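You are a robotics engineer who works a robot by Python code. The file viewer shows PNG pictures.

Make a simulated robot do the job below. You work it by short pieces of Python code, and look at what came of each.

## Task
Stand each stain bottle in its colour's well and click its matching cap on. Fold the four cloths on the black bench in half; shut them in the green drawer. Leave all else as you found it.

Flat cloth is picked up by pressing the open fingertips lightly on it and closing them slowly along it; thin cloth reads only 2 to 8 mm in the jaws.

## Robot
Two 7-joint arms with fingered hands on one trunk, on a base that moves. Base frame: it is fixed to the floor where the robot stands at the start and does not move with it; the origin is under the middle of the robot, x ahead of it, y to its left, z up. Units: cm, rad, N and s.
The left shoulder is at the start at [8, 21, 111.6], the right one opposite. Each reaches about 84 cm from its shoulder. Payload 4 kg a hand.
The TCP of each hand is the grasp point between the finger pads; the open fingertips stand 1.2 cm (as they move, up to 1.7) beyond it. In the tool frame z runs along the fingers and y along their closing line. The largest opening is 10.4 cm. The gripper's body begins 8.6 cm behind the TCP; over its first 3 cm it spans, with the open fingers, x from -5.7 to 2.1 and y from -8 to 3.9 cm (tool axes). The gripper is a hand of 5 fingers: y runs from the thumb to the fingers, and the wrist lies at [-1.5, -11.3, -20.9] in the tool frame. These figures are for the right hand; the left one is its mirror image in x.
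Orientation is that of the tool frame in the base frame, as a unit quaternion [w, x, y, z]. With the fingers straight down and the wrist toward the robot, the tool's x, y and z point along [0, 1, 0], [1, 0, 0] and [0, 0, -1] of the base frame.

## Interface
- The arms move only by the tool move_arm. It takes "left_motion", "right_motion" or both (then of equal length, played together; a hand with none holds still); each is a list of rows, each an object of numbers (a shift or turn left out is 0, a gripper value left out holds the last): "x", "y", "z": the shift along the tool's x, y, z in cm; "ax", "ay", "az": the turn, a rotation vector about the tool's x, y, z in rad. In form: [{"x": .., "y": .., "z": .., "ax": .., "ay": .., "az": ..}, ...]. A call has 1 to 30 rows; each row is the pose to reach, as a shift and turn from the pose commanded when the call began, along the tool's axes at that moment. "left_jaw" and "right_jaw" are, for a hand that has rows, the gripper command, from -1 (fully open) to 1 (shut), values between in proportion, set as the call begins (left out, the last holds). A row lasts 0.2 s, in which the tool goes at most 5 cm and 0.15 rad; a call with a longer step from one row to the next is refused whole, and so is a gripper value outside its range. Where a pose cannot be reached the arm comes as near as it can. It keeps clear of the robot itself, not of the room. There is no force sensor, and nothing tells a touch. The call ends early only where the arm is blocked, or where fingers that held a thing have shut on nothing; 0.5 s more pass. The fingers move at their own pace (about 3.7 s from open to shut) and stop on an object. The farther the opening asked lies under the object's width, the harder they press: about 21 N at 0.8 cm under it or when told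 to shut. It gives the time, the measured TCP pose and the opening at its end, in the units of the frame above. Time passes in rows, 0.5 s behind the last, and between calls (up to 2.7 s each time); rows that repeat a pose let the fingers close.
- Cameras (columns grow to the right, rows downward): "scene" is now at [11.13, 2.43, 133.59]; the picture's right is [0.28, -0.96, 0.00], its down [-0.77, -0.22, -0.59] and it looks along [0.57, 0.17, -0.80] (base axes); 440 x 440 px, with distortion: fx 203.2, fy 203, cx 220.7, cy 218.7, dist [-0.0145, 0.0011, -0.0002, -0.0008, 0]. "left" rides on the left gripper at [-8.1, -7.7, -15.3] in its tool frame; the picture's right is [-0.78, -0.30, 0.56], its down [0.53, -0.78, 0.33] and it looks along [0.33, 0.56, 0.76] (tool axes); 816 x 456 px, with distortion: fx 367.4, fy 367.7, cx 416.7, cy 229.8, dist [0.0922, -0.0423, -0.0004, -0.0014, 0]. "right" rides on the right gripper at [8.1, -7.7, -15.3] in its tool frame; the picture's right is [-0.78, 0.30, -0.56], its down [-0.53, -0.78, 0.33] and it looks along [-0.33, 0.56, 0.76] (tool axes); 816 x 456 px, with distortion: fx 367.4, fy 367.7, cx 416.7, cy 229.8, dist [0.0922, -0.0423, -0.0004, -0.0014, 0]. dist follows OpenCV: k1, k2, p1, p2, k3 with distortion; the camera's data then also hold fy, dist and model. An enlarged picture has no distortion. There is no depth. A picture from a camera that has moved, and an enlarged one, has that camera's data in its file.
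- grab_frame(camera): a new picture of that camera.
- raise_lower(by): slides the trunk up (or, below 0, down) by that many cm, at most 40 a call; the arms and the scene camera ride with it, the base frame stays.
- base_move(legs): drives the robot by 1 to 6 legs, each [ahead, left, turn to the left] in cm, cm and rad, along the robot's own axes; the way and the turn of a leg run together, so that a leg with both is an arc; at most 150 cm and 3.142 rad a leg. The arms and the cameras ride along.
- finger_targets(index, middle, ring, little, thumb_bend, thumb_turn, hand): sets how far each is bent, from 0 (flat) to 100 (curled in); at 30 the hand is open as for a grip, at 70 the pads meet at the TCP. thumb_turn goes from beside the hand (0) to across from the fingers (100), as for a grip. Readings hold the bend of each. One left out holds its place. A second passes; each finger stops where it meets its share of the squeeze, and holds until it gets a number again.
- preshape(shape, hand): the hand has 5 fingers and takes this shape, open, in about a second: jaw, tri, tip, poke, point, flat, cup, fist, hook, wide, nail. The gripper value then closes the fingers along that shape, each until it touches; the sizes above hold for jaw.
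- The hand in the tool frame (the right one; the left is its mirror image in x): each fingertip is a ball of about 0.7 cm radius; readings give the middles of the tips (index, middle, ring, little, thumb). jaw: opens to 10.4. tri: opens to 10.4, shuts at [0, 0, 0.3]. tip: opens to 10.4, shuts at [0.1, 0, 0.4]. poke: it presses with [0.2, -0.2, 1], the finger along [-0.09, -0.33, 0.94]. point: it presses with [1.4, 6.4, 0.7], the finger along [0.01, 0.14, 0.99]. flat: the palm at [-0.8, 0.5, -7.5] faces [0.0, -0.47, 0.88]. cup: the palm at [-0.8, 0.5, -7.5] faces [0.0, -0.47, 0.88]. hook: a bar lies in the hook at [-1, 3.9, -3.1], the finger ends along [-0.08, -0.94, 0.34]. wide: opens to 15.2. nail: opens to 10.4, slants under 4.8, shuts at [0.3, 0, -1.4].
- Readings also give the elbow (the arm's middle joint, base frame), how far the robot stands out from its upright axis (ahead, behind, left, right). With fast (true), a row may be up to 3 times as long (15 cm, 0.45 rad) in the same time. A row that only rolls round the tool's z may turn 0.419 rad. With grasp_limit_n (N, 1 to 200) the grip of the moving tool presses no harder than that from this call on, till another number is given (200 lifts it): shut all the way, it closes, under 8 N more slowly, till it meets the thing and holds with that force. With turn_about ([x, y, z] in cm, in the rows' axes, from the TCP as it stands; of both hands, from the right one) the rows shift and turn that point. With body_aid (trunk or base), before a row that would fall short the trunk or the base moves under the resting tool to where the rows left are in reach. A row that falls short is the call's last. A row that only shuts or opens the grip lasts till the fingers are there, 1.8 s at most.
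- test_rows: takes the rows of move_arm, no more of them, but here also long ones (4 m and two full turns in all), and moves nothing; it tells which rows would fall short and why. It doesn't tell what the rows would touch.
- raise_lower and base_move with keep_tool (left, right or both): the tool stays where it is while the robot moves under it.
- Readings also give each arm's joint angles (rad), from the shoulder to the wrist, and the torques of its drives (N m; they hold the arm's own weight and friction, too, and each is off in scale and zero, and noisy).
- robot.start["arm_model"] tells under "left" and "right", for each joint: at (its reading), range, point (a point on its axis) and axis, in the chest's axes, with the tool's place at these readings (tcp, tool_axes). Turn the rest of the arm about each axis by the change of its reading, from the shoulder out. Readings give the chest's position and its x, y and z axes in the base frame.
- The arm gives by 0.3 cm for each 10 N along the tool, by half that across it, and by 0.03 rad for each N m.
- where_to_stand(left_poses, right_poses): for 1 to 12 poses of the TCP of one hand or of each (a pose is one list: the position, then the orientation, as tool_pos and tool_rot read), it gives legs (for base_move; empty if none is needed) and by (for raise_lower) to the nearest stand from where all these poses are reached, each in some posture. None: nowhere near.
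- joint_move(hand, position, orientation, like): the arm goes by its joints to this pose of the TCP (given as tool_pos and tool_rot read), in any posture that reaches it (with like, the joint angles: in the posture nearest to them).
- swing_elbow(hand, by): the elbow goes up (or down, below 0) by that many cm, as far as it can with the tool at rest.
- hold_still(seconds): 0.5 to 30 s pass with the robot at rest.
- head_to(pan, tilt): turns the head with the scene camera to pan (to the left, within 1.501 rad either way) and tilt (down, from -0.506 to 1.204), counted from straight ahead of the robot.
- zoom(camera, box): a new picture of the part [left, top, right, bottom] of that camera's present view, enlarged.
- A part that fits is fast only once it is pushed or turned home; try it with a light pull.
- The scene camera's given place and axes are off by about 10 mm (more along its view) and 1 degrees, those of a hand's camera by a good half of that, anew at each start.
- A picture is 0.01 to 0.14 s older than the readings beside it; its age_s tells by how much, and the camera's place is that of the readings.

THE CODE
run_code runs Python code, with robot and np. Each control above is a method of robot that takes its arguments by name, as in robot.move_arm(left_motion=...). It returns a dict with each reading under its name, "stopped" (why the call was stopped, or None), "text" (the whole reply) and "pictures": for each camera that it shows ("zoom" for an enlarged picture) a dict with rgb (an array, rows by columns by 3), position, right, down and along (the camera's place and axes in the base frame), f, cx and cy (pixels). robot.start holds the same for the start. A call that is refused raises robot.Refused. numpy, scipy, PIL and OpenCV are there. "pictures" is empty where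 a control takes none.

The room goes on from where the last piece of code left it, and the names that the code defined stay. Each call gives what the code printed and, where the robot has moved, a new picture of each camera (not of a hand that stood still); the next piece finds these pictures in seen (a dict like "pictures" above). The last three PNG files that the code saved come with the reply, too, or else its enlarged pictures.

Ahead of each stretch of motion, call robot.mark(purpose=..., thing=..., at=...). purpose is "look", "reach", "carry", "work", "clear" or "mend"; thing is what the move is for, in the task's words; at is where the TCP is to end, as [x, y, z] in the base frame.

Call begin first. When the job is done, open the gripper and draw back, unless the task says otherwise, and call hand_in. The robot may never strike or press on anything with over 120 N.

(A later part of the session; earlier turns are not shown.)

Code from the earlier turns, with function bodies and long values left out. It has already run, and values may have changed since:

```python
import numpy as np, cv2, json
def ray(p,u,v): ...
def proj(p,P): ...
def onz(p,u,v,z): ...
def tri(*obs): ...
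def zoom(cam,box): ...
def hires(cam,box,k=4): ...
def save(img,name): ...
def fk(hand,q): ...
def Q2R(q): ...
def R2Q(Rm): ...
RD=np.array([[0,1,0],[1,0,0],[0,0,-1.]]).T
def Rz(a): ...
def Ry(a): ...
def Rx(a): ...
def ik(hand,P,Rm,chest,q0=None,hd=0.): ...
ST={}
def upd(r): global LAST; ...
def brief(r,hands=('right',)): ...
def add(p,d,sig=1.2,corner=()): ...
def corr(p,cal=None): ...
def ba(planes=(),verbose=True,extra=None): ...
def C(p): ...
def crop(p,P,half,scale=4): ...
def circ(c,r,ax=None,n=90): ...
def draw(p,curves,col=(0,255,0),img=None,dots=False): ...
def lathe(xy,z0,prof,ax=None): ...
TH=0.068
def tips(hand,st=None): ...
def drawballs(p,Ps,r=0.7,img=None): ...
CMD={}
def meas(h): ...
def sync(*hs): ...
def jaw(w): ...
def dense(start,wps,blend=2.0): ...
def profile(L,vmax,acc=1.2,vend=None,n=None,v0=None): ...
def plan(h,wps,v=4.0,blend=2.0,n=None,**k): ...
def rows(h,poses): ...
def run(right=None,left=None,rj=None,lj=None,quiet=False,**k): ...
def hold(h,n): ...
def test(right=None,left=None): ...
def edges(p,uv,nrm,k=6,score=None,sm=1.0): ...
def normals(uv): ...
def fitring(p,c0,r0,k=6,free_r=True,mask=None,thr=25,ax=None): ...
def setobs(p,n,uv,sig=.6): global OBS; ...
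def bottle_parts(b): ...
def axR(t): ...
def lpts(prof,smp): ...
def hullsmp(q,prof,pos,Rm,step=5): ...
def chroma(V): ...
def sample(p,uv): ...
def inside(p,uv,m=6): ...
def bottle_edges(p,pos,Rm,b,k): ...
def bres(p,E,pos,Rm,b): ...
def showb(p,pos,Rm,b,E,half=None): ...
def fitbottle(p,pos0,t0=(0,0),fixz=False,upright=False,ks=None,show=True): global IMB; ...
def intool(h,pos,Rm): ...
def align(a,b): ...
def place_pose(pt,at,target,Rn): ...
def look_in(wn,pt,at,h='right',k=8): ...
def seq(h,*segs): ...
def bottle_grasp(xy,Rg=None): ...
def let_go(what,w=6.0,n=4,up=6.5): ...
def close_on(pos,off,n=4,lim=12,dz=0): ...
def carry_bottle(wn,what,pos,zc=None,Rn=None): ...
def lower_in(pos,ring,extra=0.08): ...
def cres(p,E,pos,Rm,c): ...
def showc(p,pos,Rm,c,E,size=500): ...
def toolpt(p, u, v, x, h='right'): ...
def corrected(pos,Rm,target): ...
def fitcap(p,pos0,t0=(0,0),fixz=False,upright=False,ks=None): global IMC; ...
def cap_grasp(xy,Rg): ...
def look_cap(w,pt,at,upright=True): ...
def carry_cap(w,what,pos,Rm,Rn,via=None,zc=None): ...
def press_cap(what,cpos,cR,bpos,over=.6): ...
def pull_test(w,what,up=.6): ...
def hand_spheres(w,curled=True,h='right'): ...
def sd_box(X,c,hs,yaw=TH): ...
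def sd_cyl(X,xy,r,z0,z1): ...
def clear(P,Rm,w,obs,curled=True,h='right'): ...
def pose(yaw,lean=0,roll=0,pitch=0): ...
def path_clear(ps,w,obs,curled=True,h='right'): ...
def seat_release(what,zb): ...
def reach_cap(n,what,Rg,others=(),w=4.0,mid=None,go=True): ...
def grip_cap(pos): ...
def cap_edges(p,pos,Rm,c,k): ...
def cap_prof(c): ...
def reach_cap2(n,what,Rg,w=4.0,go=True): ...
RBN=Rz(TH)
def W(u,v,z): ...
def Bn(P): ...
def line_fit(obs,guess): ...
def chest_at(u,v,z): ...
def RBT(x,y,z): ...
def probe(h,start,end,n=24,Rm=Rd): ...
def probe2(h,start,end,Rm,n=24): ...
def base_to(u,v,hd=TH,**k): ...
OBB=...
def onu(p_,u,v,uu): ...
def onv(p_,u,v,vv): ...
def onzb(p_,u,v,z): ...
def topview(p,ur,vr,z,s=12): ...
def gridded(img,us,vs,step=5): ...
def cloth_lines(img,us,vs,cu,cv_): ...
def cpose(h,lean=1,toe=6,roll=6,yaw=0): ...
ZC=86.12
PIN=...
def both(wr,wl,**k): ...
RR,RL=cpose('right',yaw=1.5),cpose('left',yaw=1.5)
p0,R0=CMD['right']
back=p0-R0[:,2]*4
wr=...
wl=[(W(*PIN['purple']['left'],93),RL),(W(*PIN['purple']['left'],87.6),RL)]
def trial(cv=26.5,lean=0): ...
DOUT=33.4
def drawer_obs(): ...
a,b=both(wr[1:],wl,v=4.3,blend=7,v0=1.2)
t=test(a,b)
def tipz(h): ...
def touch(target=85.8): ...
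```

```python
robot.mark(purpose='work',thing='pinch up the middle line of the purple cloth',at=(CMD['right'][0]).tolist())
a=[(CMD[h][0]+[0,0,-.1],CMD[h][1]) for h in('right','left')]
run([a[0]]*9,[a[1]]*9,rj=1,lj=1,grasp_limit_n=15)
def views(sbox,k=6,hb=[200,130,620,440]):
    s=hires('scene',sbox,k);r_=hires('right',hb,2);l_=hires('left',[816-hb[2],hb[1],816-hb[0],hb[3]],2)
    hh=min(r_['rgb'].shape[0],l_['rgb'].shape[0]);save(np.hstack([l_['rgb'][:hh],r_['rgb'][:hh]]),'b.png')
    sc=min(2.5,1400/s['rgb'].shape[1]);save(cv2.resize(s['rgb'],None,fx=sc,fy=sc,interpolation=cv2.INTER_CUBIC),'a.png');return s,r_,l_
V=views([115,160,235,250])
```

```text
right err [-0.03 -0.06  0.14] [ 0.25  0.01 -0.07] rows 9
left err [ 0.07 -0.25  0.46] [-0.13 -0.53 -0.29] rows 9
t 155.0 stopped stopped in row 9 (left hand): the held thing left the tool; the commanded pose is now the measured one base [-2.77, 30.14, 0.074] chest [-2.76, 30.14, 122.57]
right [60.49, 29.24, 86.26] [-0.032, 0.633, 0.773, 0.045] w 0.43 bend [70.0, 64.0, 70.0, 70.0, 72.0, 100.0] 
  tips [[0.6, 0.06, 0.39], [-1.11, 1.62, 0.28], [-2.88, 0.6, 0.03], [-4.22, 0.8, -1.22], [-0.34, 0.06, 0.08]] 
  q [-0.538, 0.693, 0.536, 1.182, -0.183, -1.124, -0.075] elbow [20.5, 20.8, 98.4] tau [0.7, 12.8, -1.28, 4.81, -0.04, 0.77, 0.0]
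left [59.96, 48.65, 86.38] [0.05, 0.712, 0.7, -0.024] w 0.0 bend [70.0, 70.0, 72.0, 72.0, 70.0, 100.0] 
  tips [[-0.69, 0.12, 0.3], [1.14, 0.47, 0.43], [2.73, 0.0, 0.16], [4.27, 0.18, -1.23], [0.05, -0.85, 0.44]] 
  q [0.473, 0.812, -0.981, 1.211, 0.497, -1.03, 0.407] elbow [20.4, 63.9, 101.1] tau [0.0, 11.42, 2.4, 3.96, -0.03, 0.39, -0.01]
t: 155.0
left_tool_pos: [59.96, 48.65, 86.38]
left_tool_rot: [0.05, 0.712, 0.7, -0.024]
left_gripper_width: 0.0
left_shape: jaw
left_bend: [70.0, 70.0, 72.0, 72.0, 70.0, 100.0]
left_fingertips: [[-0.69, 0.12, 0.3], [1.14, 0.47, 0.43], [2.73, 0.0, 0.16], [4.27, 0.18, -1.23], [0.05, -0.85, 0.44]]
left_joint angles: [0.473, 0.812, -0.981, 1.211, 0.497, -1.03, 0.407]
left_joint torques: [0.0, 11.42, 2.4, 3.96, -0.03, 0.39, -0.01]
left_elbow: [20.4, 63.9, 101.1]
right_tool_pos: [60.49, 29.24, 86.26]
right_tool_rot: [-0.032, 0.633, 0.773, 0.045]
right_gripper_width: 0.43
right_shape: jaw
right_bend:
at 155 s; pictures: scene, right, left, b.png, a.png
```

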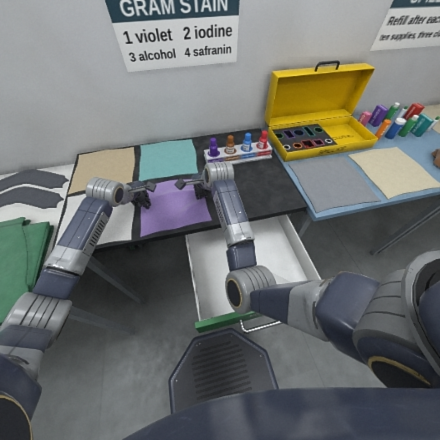

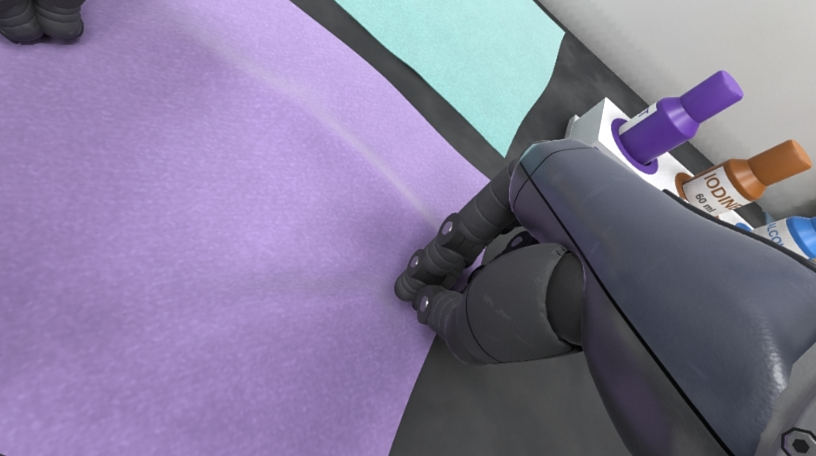

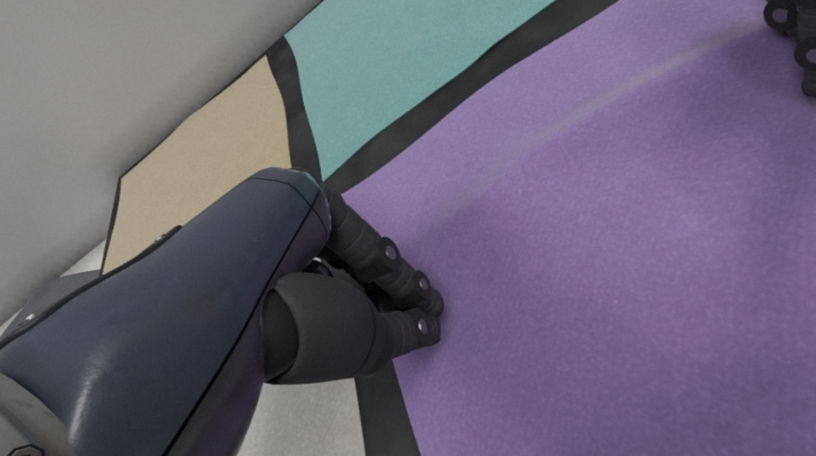

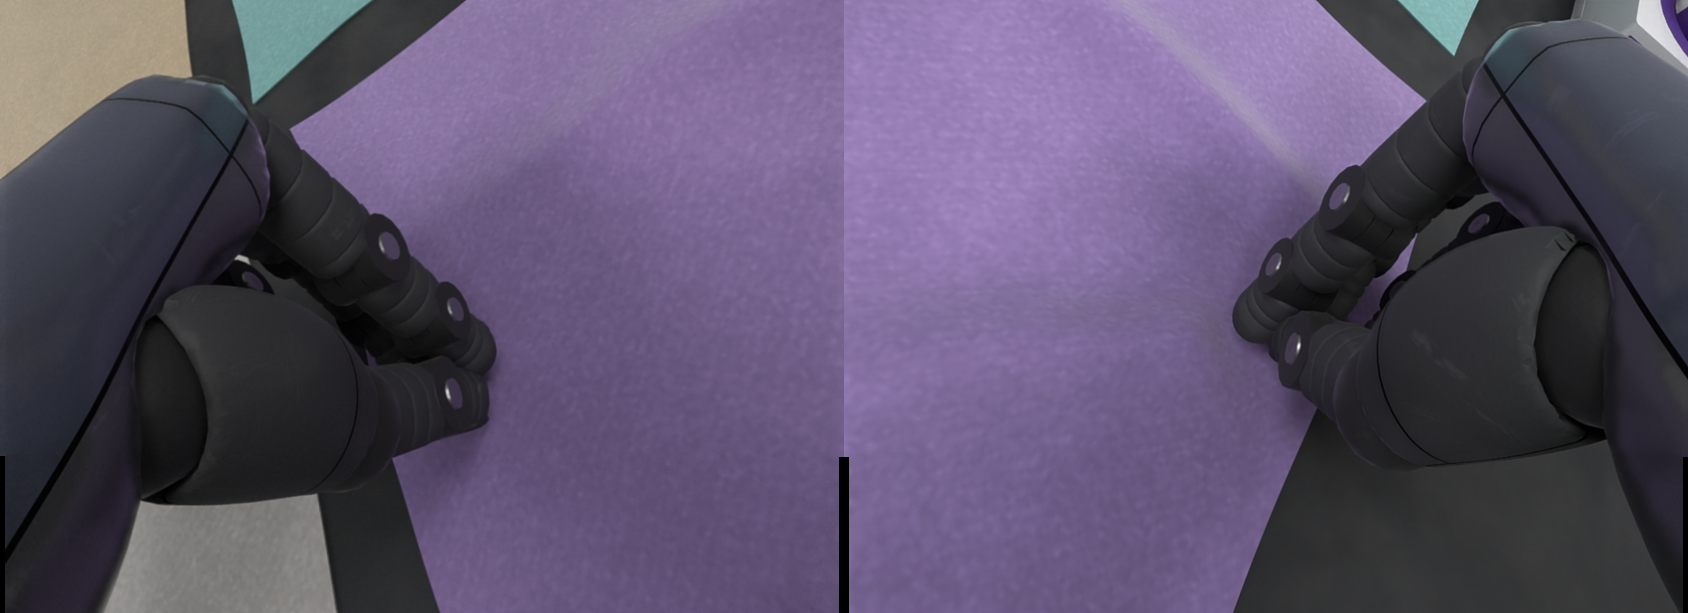

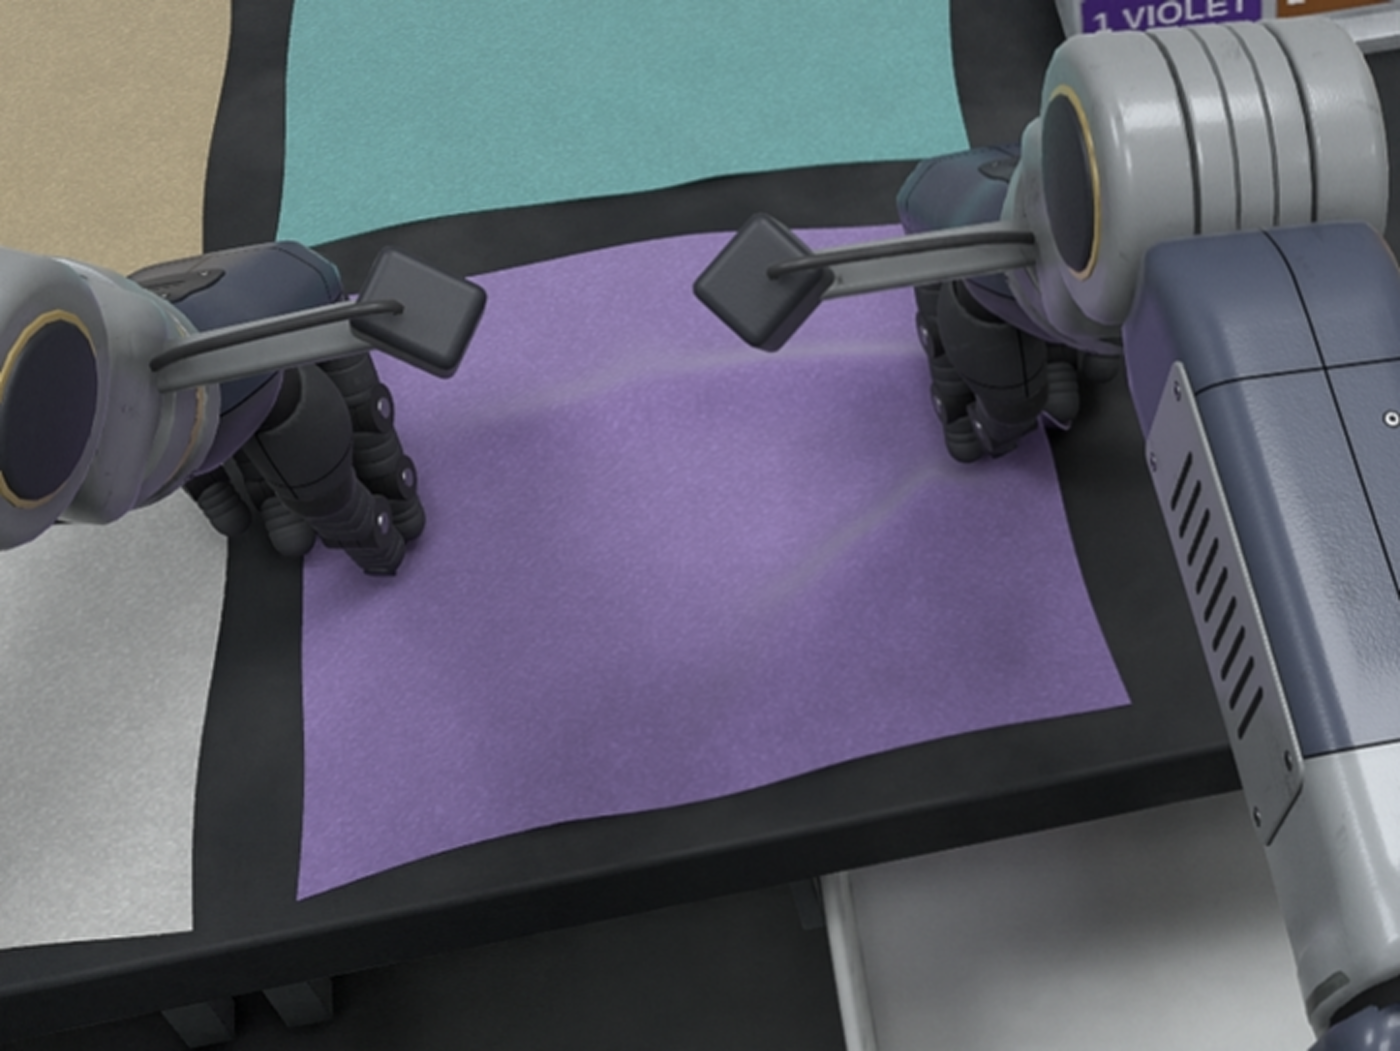

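```python
img,us,vs=topview(V[0],(-3,31),(31,66),85.3,25);save(gridded(img,us,vs),'a.png')
zr=zoom('right',[380,230,516,350]);zl=zoom('left',[320,250,456,370]);zs=zoom('scene',[180,175,230,215])
save(np.hstack([cv2.resize(z['rgb'],(600,520)) for z in(zl,zr,zs)]),'b.png')
print(Bn(tips('right')),Bn(tips('left')))
```

```text
[[13.03 39.28 85.94]
 [14.8  37.79 85.91]
 [14.02 35.88 85.94]
 [14.37 34.45 87.05]
 [13.15 38.32 86.15]] [[13.9  57.32 86.16]
 [14.41 59.09 85.85]
 [14.08 60.73 85.94]
 [14.35 62.39 87.16]
 [13.01 58.12 85.91]]
at 155 s; pictures: a.png, b.png
```

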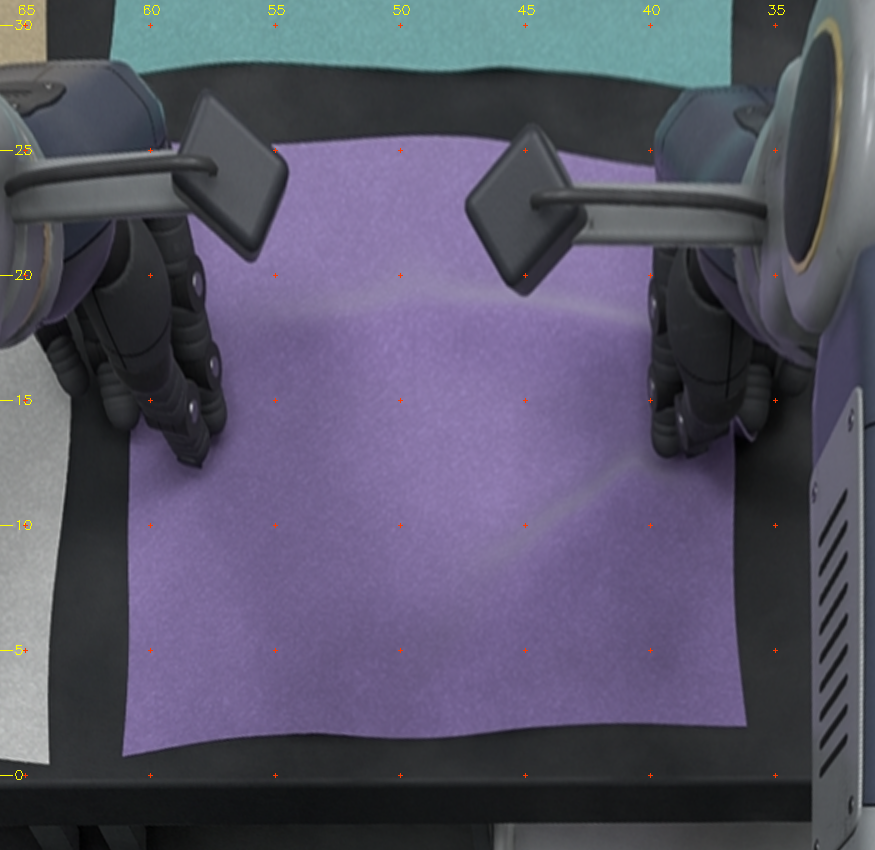

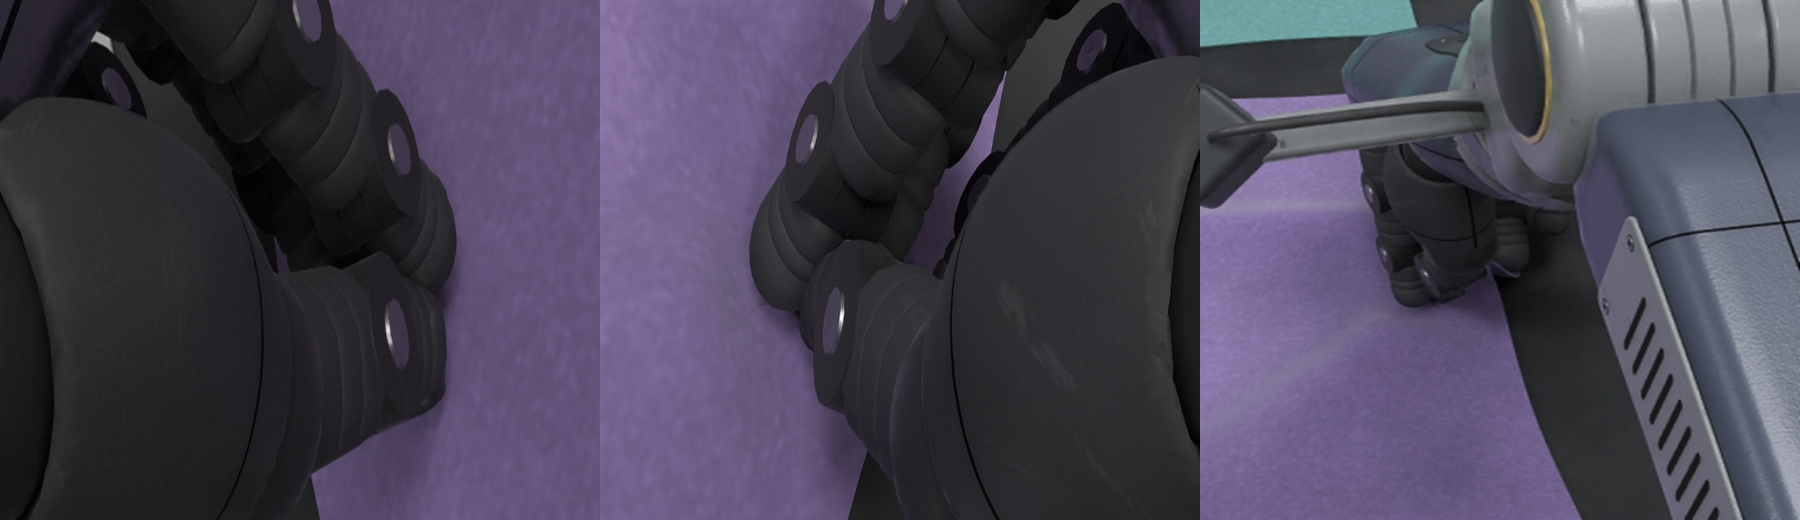

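```python
robot.mark(purpose='mend',thing='purple cloth, new pinch with the left hand',at=W(13.45,58.1,86.3).tolist())
p0,R0=CMD['left'];up=W(13.45,58.1,87.3)
RL0=cpose('left',yaw=1.5)
run(None,seq('left',([p0+[0,0,.9]],dict(v=.6,v0=.6,vend=.5)),([(up,RL0)],dict(n=2,v=1)),1)[:2],quiet=True) if False else None
ps=[(p0+[0,0,.6],R0),(p0+[0,0,1.],R0)]+[(up,RL0)]*11
run(None,ps,lj=jaw(7.5))
print(Bn(tips('left')))
run(None,plan('left',[CMD['left'][0]+[0,0,85.9-tipz('left')]],v=.5,v0=.5,vend=.25));print(Bn(tips('left')))
```

```text
left err [-0.06  0.06 -0.15] [-0.29  0.14  0.16] rows 13
t 157.8 stopped None base [-2.78, 30.14, 0.074] chest [-2.75, 30.15, 122.57]
left [59.51, 48.74, 87.15] [0.047, 0.709, 0.703, -0.029] w 7.58 bend [41.0, 41.0, 41.0, 42.0, 41.0, 99.0] 
  tips [[-0.56, 4.37, 0.38], [0.99, 4.53, 0.36], [2.76, 4.46, 0.04], [4.16, 4.62, -1.47], [-0.03, -4.51, 0.27]] 
  q [0.478, 0.815, -0.974, 1.241, 0.496, -1.072, 0.419] elbow [20.4, 64.0, 101.2] tau [-0.05, 13.46, 3.3, 5.05, -0.18, 0.88, 0.02]
[[17.71 57.24 86.95]
 [17.99 58.77 86.8 ]
 [18.05 60.56 86.93]
 [18.29 62.1  88.28]
 [ 8.9  58.44 86.77]]
left err [-0.02  0.01 -0.12] [-0.21  0.22  0.16] rows 2
t 158.6 stopped None base [-2.78, 30.14, 0.074] chest [-2.76, 30.14, 122.58]
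left [59.55, 48.69, 86.29] [0.046, 0.709, 0.703, -0.029] w 7.58 bend [41.0, 41.0, 41.0, 42.0, 41.0, 99.0] 
  tips [[-0.56, 4.37, 0.38], [0.99, 4.53, 0.36], [2.76, 4.46, 0.04], [4.16, 4.62, -1.47], [-0.03, -4.51, 0.27]] 
  q [0.475, 0.805, -0.976, 1.223, 0.49, -1.051, 0.415] elbow [20.2, 63.8, 101.0] tau [0.25, 12.49, 2.87, 5.09, -0.16, 0.76, 0.05]
[[17.75 57.19 86.08]
 [18.03 58.71 85.94]
 [18.09 60.51 86.07]
 [18.33 62.05 87.42]
 [ 8.94 58.39 85.91]]
at 159 s; pictures: scene, left
```

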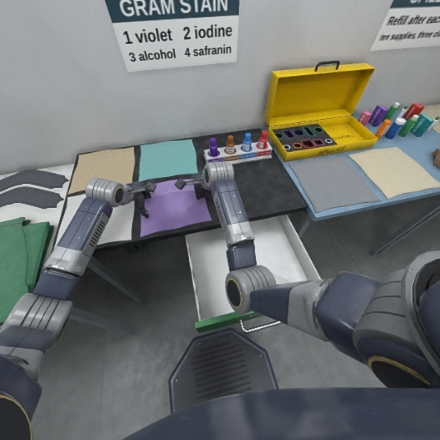

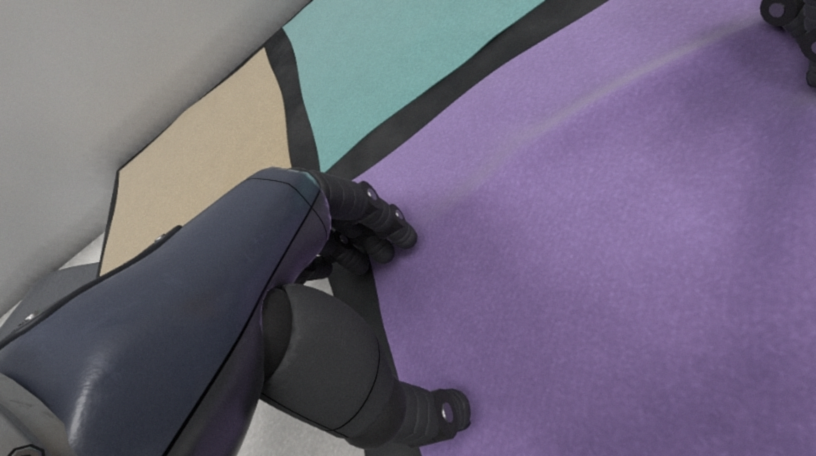

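```python
p0,R0=CMD['left']
run(None,[(p0+[0,0,-.04],R0)]*8,lj=jaw(3.2));print(Bn(tips('left')))
V=views([115,160,235,250])
img,us,vs=topview(V[0],(-3,31),(31,66),85.3,25);save(gridded(img,us,vs),'c.png')
```

```text
left err [-0.04  0.02 -0.09] [-0.29  0.14  0.16] rows 8
t 161.5 stopped None base [-2.78, 30.14, 0.074] chest [-2.76, 30.14, 122.58]
left [59.53, 48.7, 86.28] [0.047, 0.709, 0.703, -0.029] w 1.73 bend [67.0, 65.0, 69.0, 69.0, 62.0, 100.0] 
  tips [[-0.62, 1.2, 0.31], [1.16, 1.38, 0.38], [2.79, 0.84, 0.0], [4.32, 1.01, -1.2], [-0.05, -1.89, 0.25]] 
  q [0.475, 0.803, -0.977, 1.223, 0.489, -1.049, 0.415] elbow [20.2, 63.8, 100.9] tau [-0.18, 13.39, 3.01, 4.82, -0.08, 0.6, 0.0]
[[14.56 57.38 86.07]
 [14.88 59.13 85.81]
 [14.46 60.83 86.  ]
 [14.73 62.46 87.04]
 [11.53 58.19 85.99]]
at 162 s; pictures: scene, left, b.png, a.png, c.png
```

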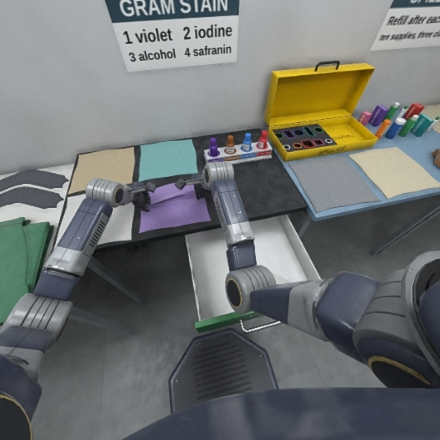

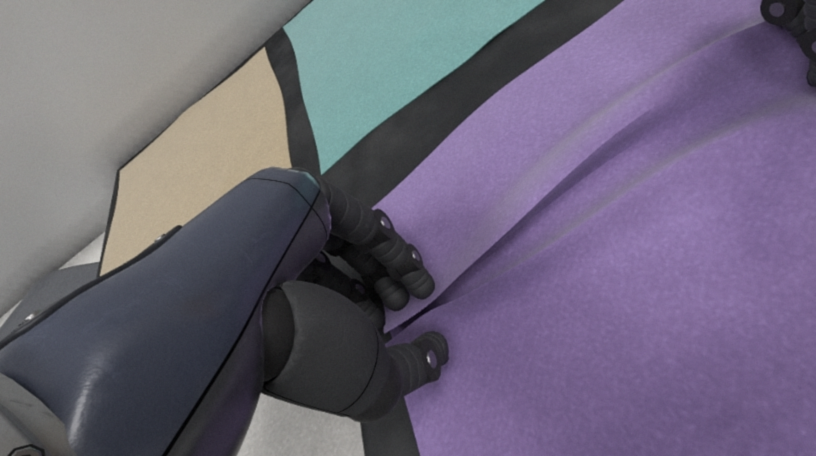

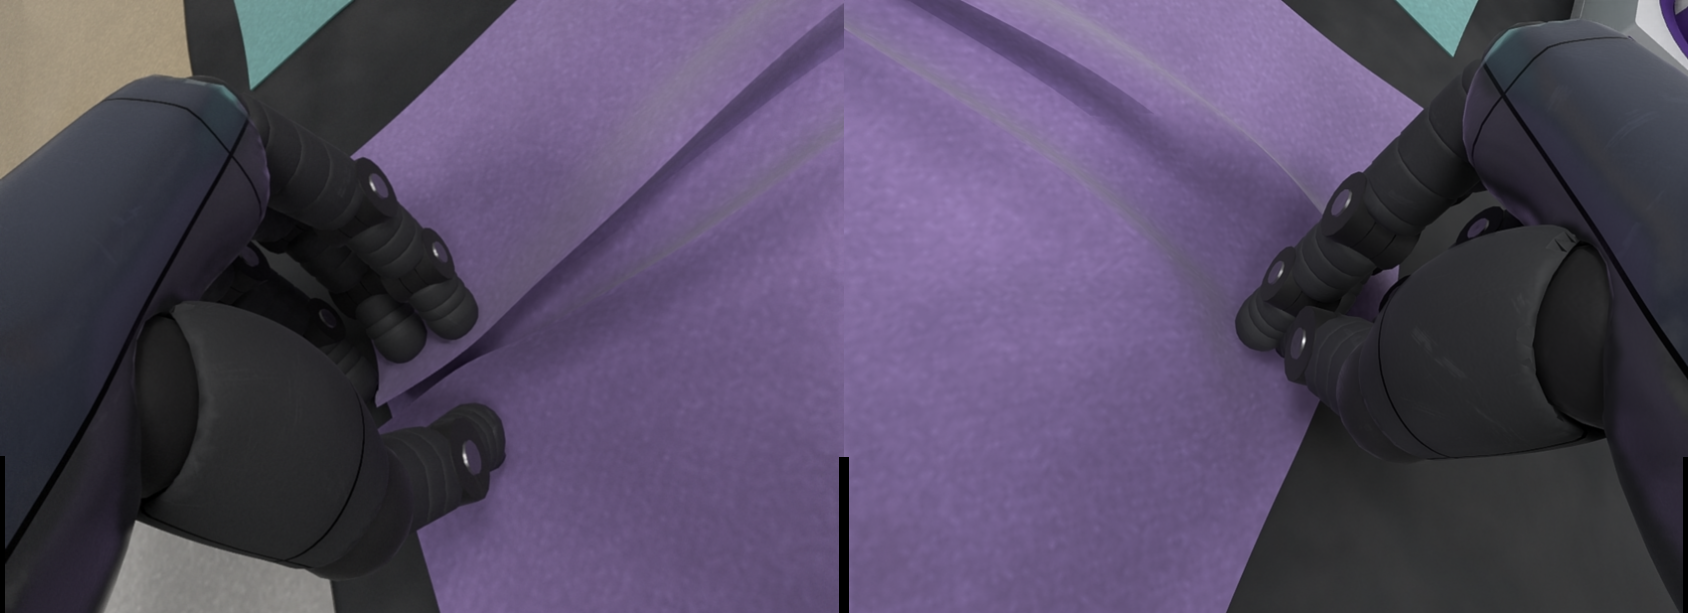

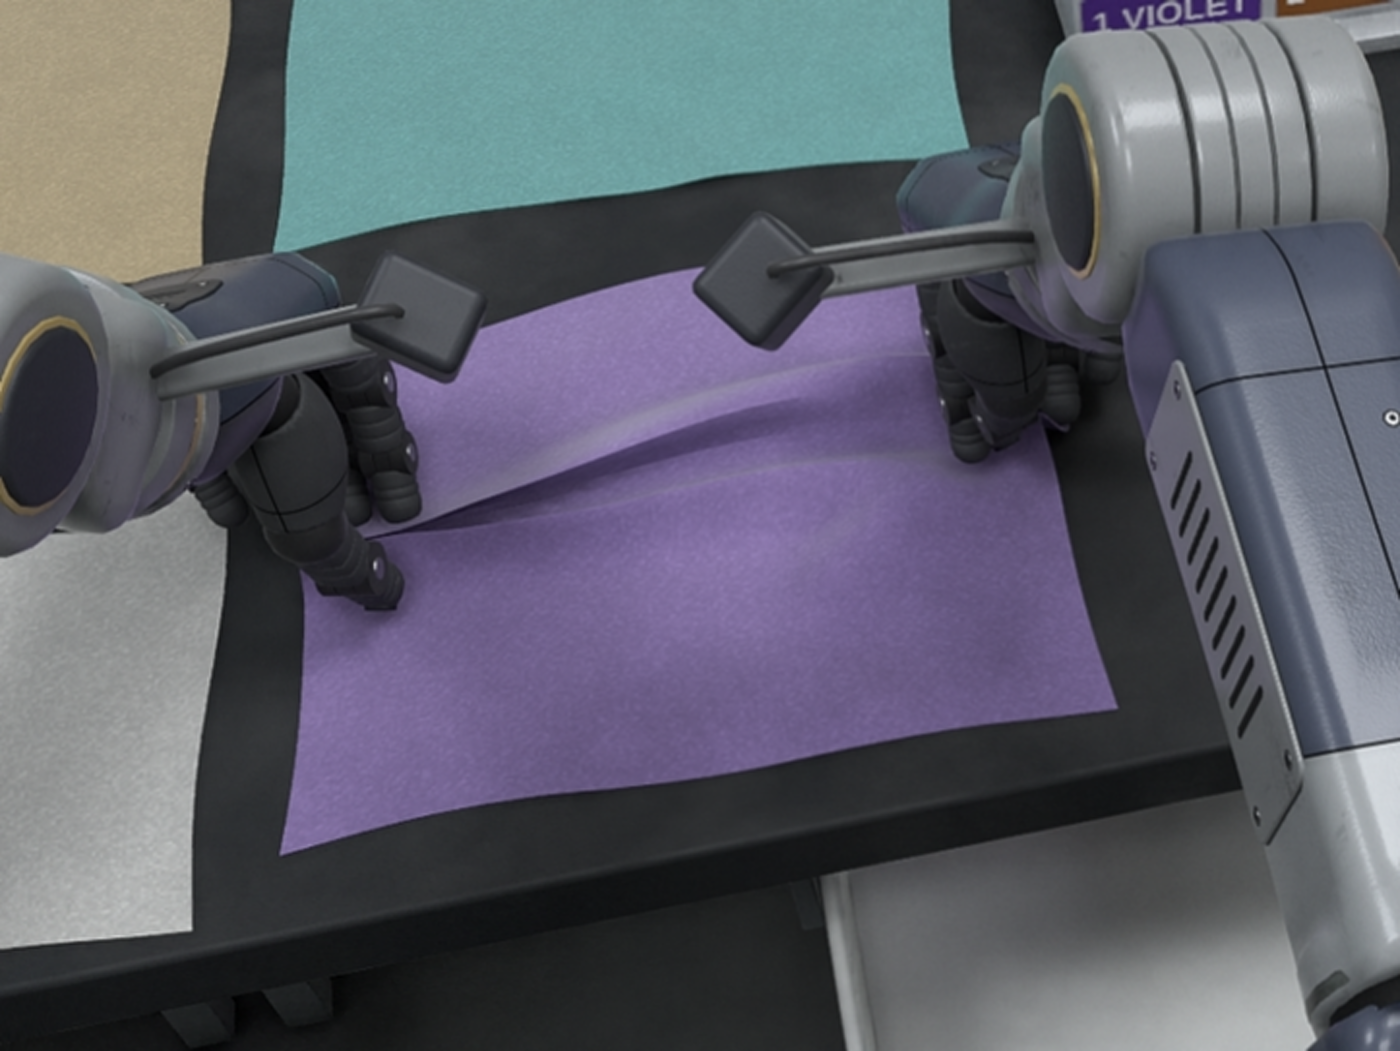

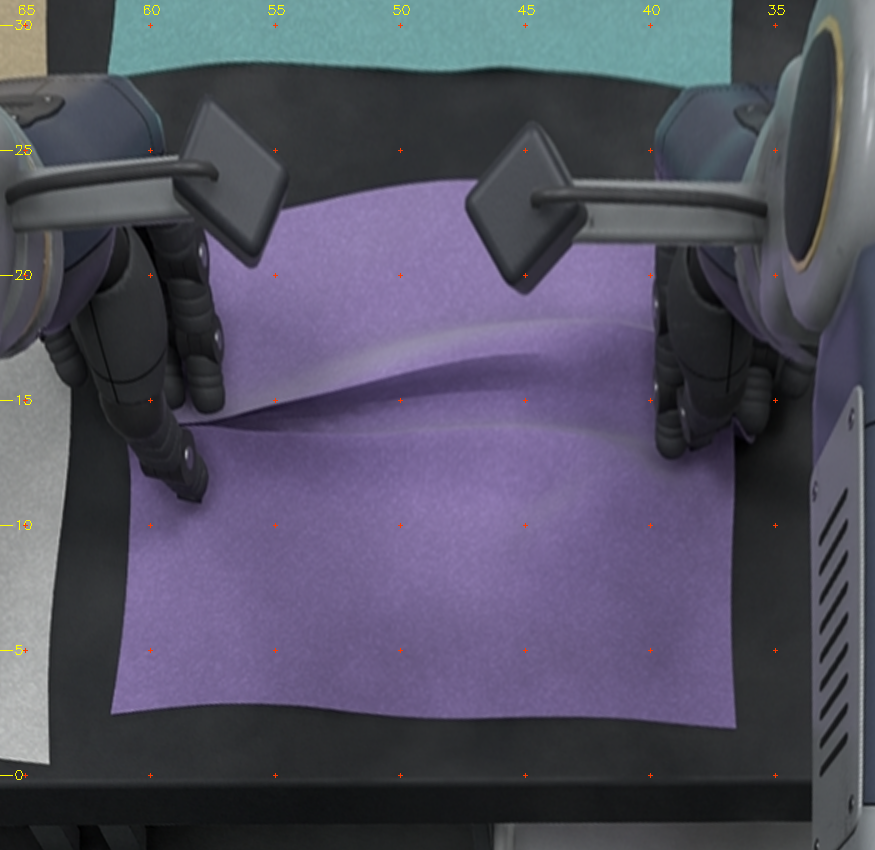

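```python
zl=zoom('left',[350,250,520,390]);zr=zoom('right',[0,0,272,152]);zs=zoom('scene',[135,190,175,220])
save(zl,'a.png');save(zr,'b.png');save(cv2.resize(zs['rgb'],None,fx=2,fy=2),'c.png')
print(Bn(tri((C(V[0]),420/2.5*(2.5/min(2.5,1400/V[0]['rgb'].shape[1])),528/min(2.5,1400/V[0]['rgb'].shape[1])),(C(V[2]),490,350))[0]))
```

```text
[12.66 56.73 86.85]
at 162 s; pictures: a.png, b.png, c.png
```

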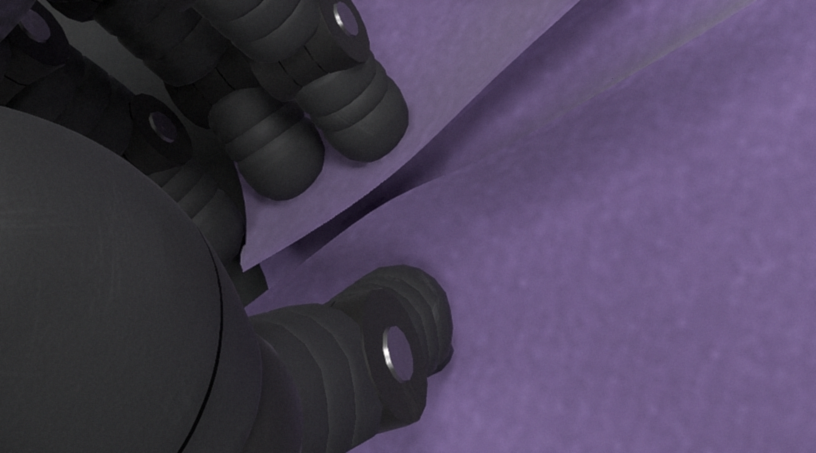

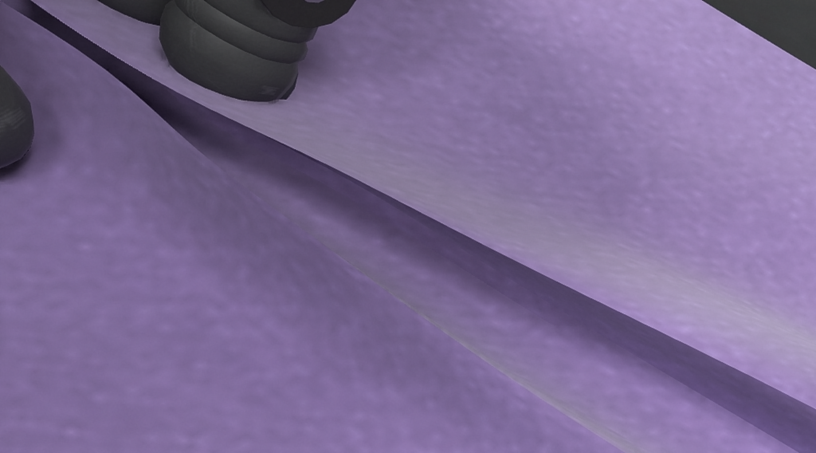

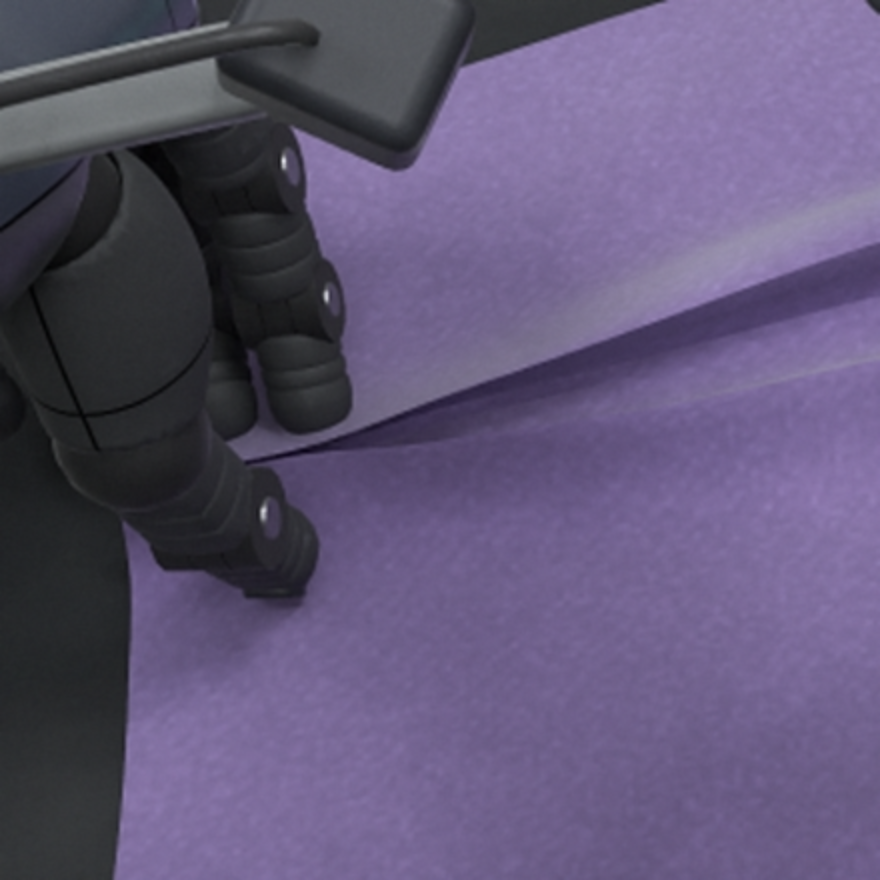

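```python
robot.mark(purpose='work',thing='pinch and lift the purple cloth by its middle line to fold it',at=(CMD['right'][0]+[0,0,14]).tolist())
run(None,hold('left',4),lj=1,grasp_limit_n=15);print(Bn(tips('left')))
if ST['left_gripper_width']>.1:
    run(*both([CMD['right'][0]+[0,0,5]],[CMD['left'][0]+[0,0,5]],v=1,v0=.4,vend=.8))
V=views([115,160,235,250])
```

```text
left err [-0.01  0.02  0.04] [-0.13 -0.02  0.17] rows 4
t 163.0 stopped None base [-2.78, 30.14, 0.074] chest [-2.79, 30.12, 122.58]
left [59.56, 48.7, 86.41] [0.047, 0.709, 0.703, -0.027] w 0.53 bend [70.0, 69.0, 71.0, 71.0, 67.0, 100.0] 
  tips [[-0.64, 0.55, 0.39], [1.11, 0.93, 0.35], [2.87, 0.28, 0.0], [4.24, 0.53, -1.16], [-0.15, -0.81, 0.16]] 
  q [0.475, 0.805, -0.976, 1.225, 0.489, -1.051, 0.415] elbow [20.2, 63.8, 101.0] tau [0.41, 12.02, 2.46, 3.9, -0.22, 0.14, -0.04]
[[13.95 57.4  86.1 ]
 [14.46 59.11 85.97]
 [13.94 60.95 86.12]
 [14.27 62.41 87.14]
 [12.62 58.02 86.24]]
right err [ 0.07 -0.05 -0.01] [ 0.01  0.   -0.07] rows 6
left err [-0.   -0.01 -0.18] [-0.21  0.22  0.16] rows 6
t 164.8 stopped None base [-2.78, 30.14, 0.074] chest [-2.72, 30.13, 122.57]
right [60.56, 29.19, 91.25] [-0.032, 0.633, 0.772, 0.045] w 0.26 bend [71.0, 65.0, 71.0, 71.0, 75.0, 100.0] 
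  tips [[0.33, -0.12, 0.36], [-1.0, 1.46, 0.16], [-2.81, 0.5, 0.07], [-4.35, 0.7, -1.17], [-0.52, 0.22, -0.1]] 
  q [-0.532, 0.759, 0.513, 1.258, -0.206, -1.258, -0.073] elbow [21.8, 21.5, 99.6] tau [0.06, 12.76, -1.56, 5.02, 0.26, 0.85, 0.03]
left [59.57, 48.67, 91.19] [0.046, 0.709, 0.703, -0.029] w 0.0 bend [69.0, 72.0, 72.0, 72.0, 68.0, 100.0] 
  tips [[-0.55, 0.66, 0.5], [1.11, 0.22, 0.08], [2.87, 0.04, 0.09], [4.3, 0.18, -1.22], [-0.13, -0.67, 0.13]] 
  q [0.469, 0.871, -0.935, 1.299, 0.522, -1.176, 0.428] elbow [21.5, 64.4, 102.3] tau [0.54, 14.09, 3.73, 5.07, -0.11, 0.77, -0.04]
at 166 s; pictures: scene, right, left, b.png, a.png
```

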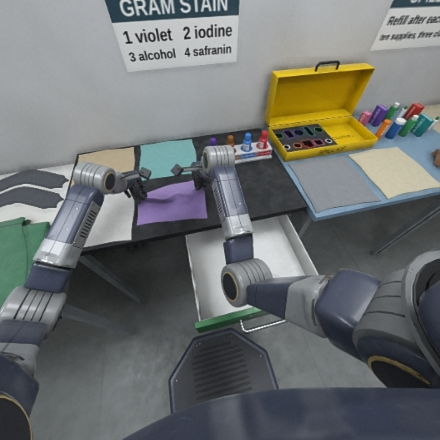

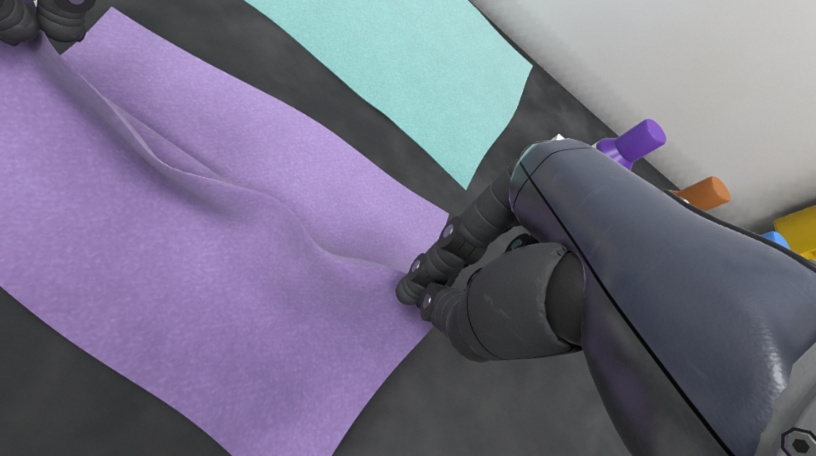

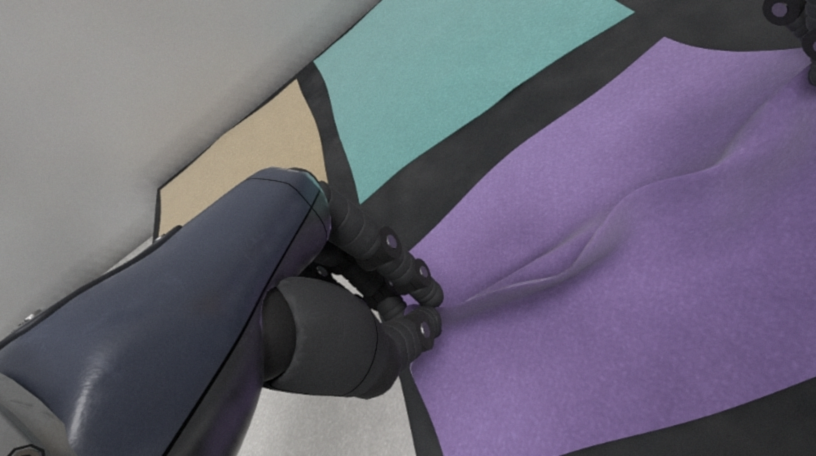

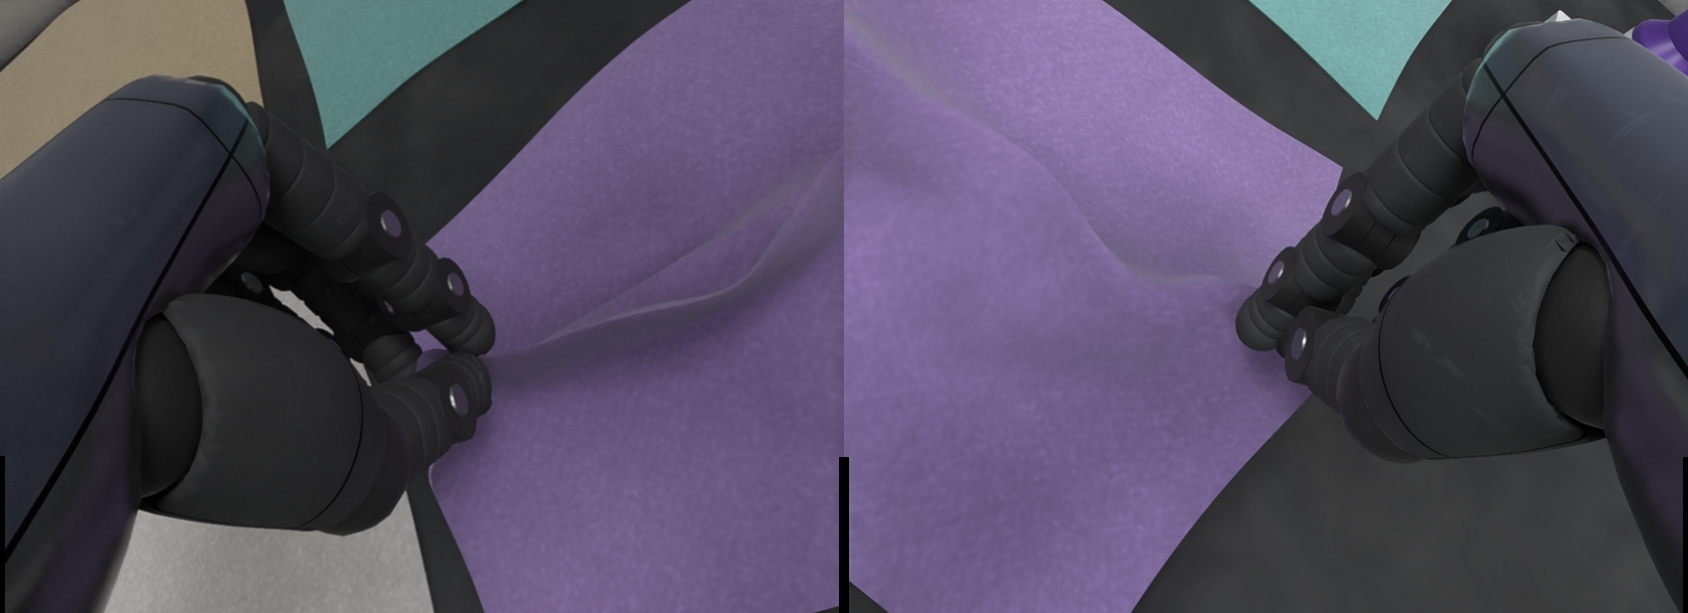

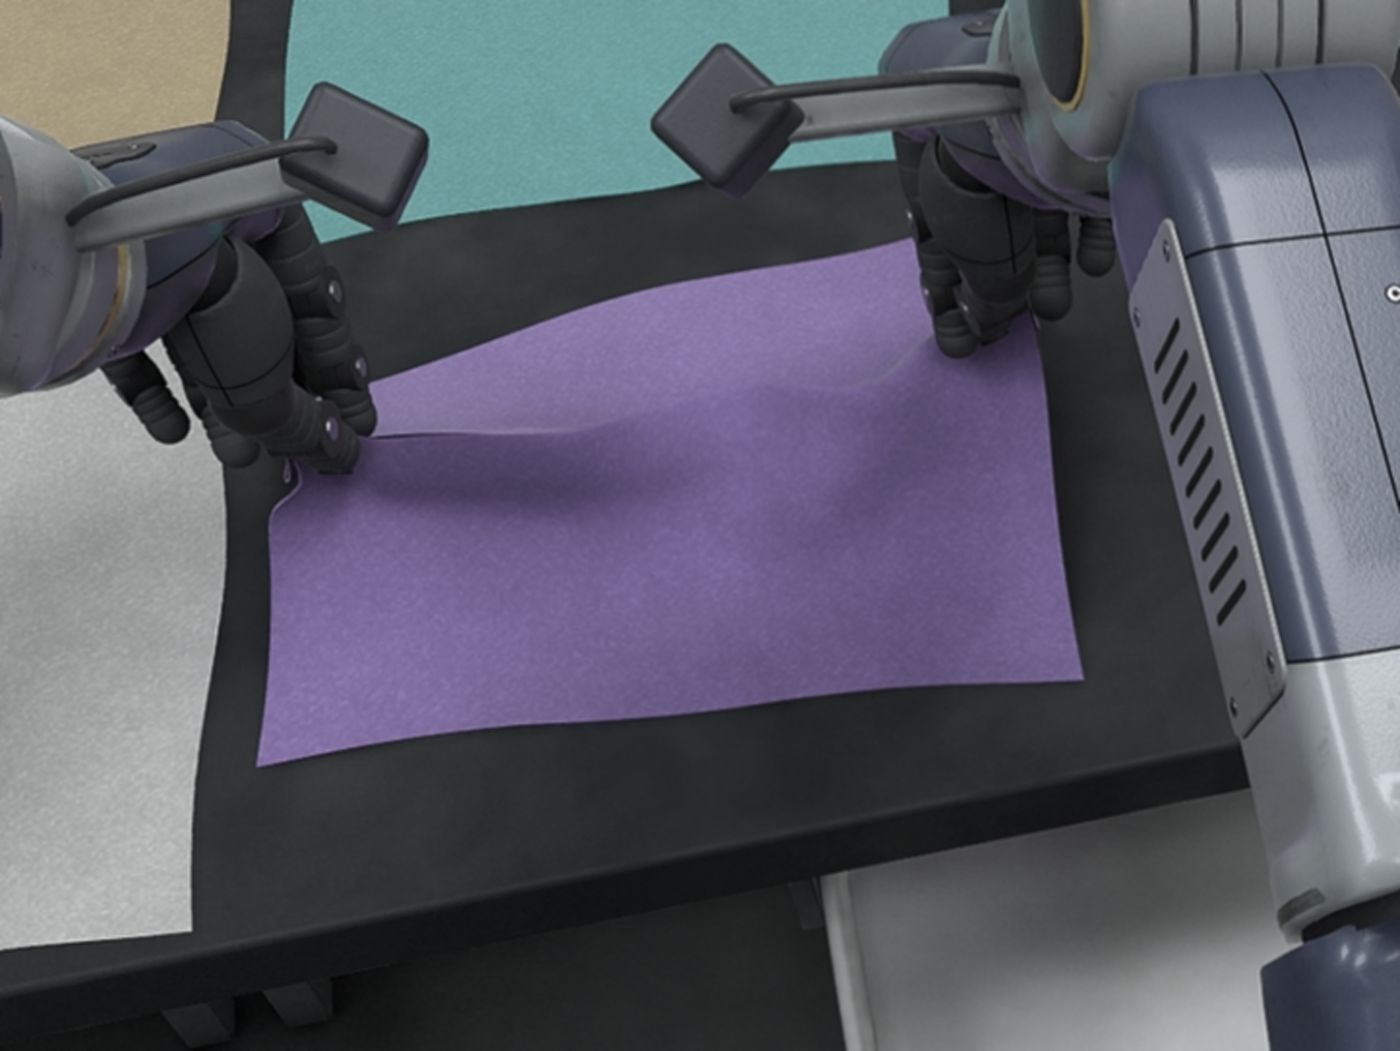

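```python
Vv=RBN[:,1]
run(*both([CMD['right'][0]+[0,0,9]-Vv*.4],[CMD['left'][0]+[0,0,9]+Vv*.4],v=1.4,v0=.8,vend=.6))
V=views([115,140,235,245],hb=[0,0,620,456])
```

```text
right err [ 0.02 -0.03 -0.02] [ 0.01  0.   -0.07] rows 7
left err [-0.02  0.07 -0.15] [-0.13  0.14  0.16] rows 7
t 168.6 stopped None base [-2.78, 30.14, 0.074] chest [-2.72, 30.14, 122.55]
right [60.54, 28.81, 100.24] [-0.032, 0.633, 0.772, 0.045] w 0.26 bend [71.0, 65.0, 71.0, 71.0, 75.0, 100.0] 
  tips [[0.33, -0.12, 0.36], [-1.0, 1.46, 0.16], [-2.81, 0.5, 0.07], [-4.35, 0.7, -1.17], [-0.52, 0.22, -0.1]] 
  q [-0.504, 0.918, 0.468, 1.33, -0.251, -1.485, -0.084] elbow [25.0, 22.9, 102.9] tau [0.52, 14.19, -1.59, 3.82, 0.29, 0.96, 0.0]
left [59.52, 49.15, 100.22] [0.046, 0.709, 0.703, -0.028] w 0.0 bend [68.0, 72.0, 72.0, 72.0, 69.0, 100.0] 
  tips [[-0.8, 0.55, 0.53], [1.1, 0.06, 0.19], [2.87, 0.04, 0.09], [4.3, 0.18, -1.22], [-0.22, -0.63, 0.2]] 
  q [0.456, 1.038, -0.866, 1.365, 0.623, -1.377, 0.45] elbow [24.3, 65.6, 106.2] tau [-0.45, 15.16, 3.96, 3.86, -0.21, 0.74, 0.07]
at 170 s; pictures: scene, right, left, a.png
```

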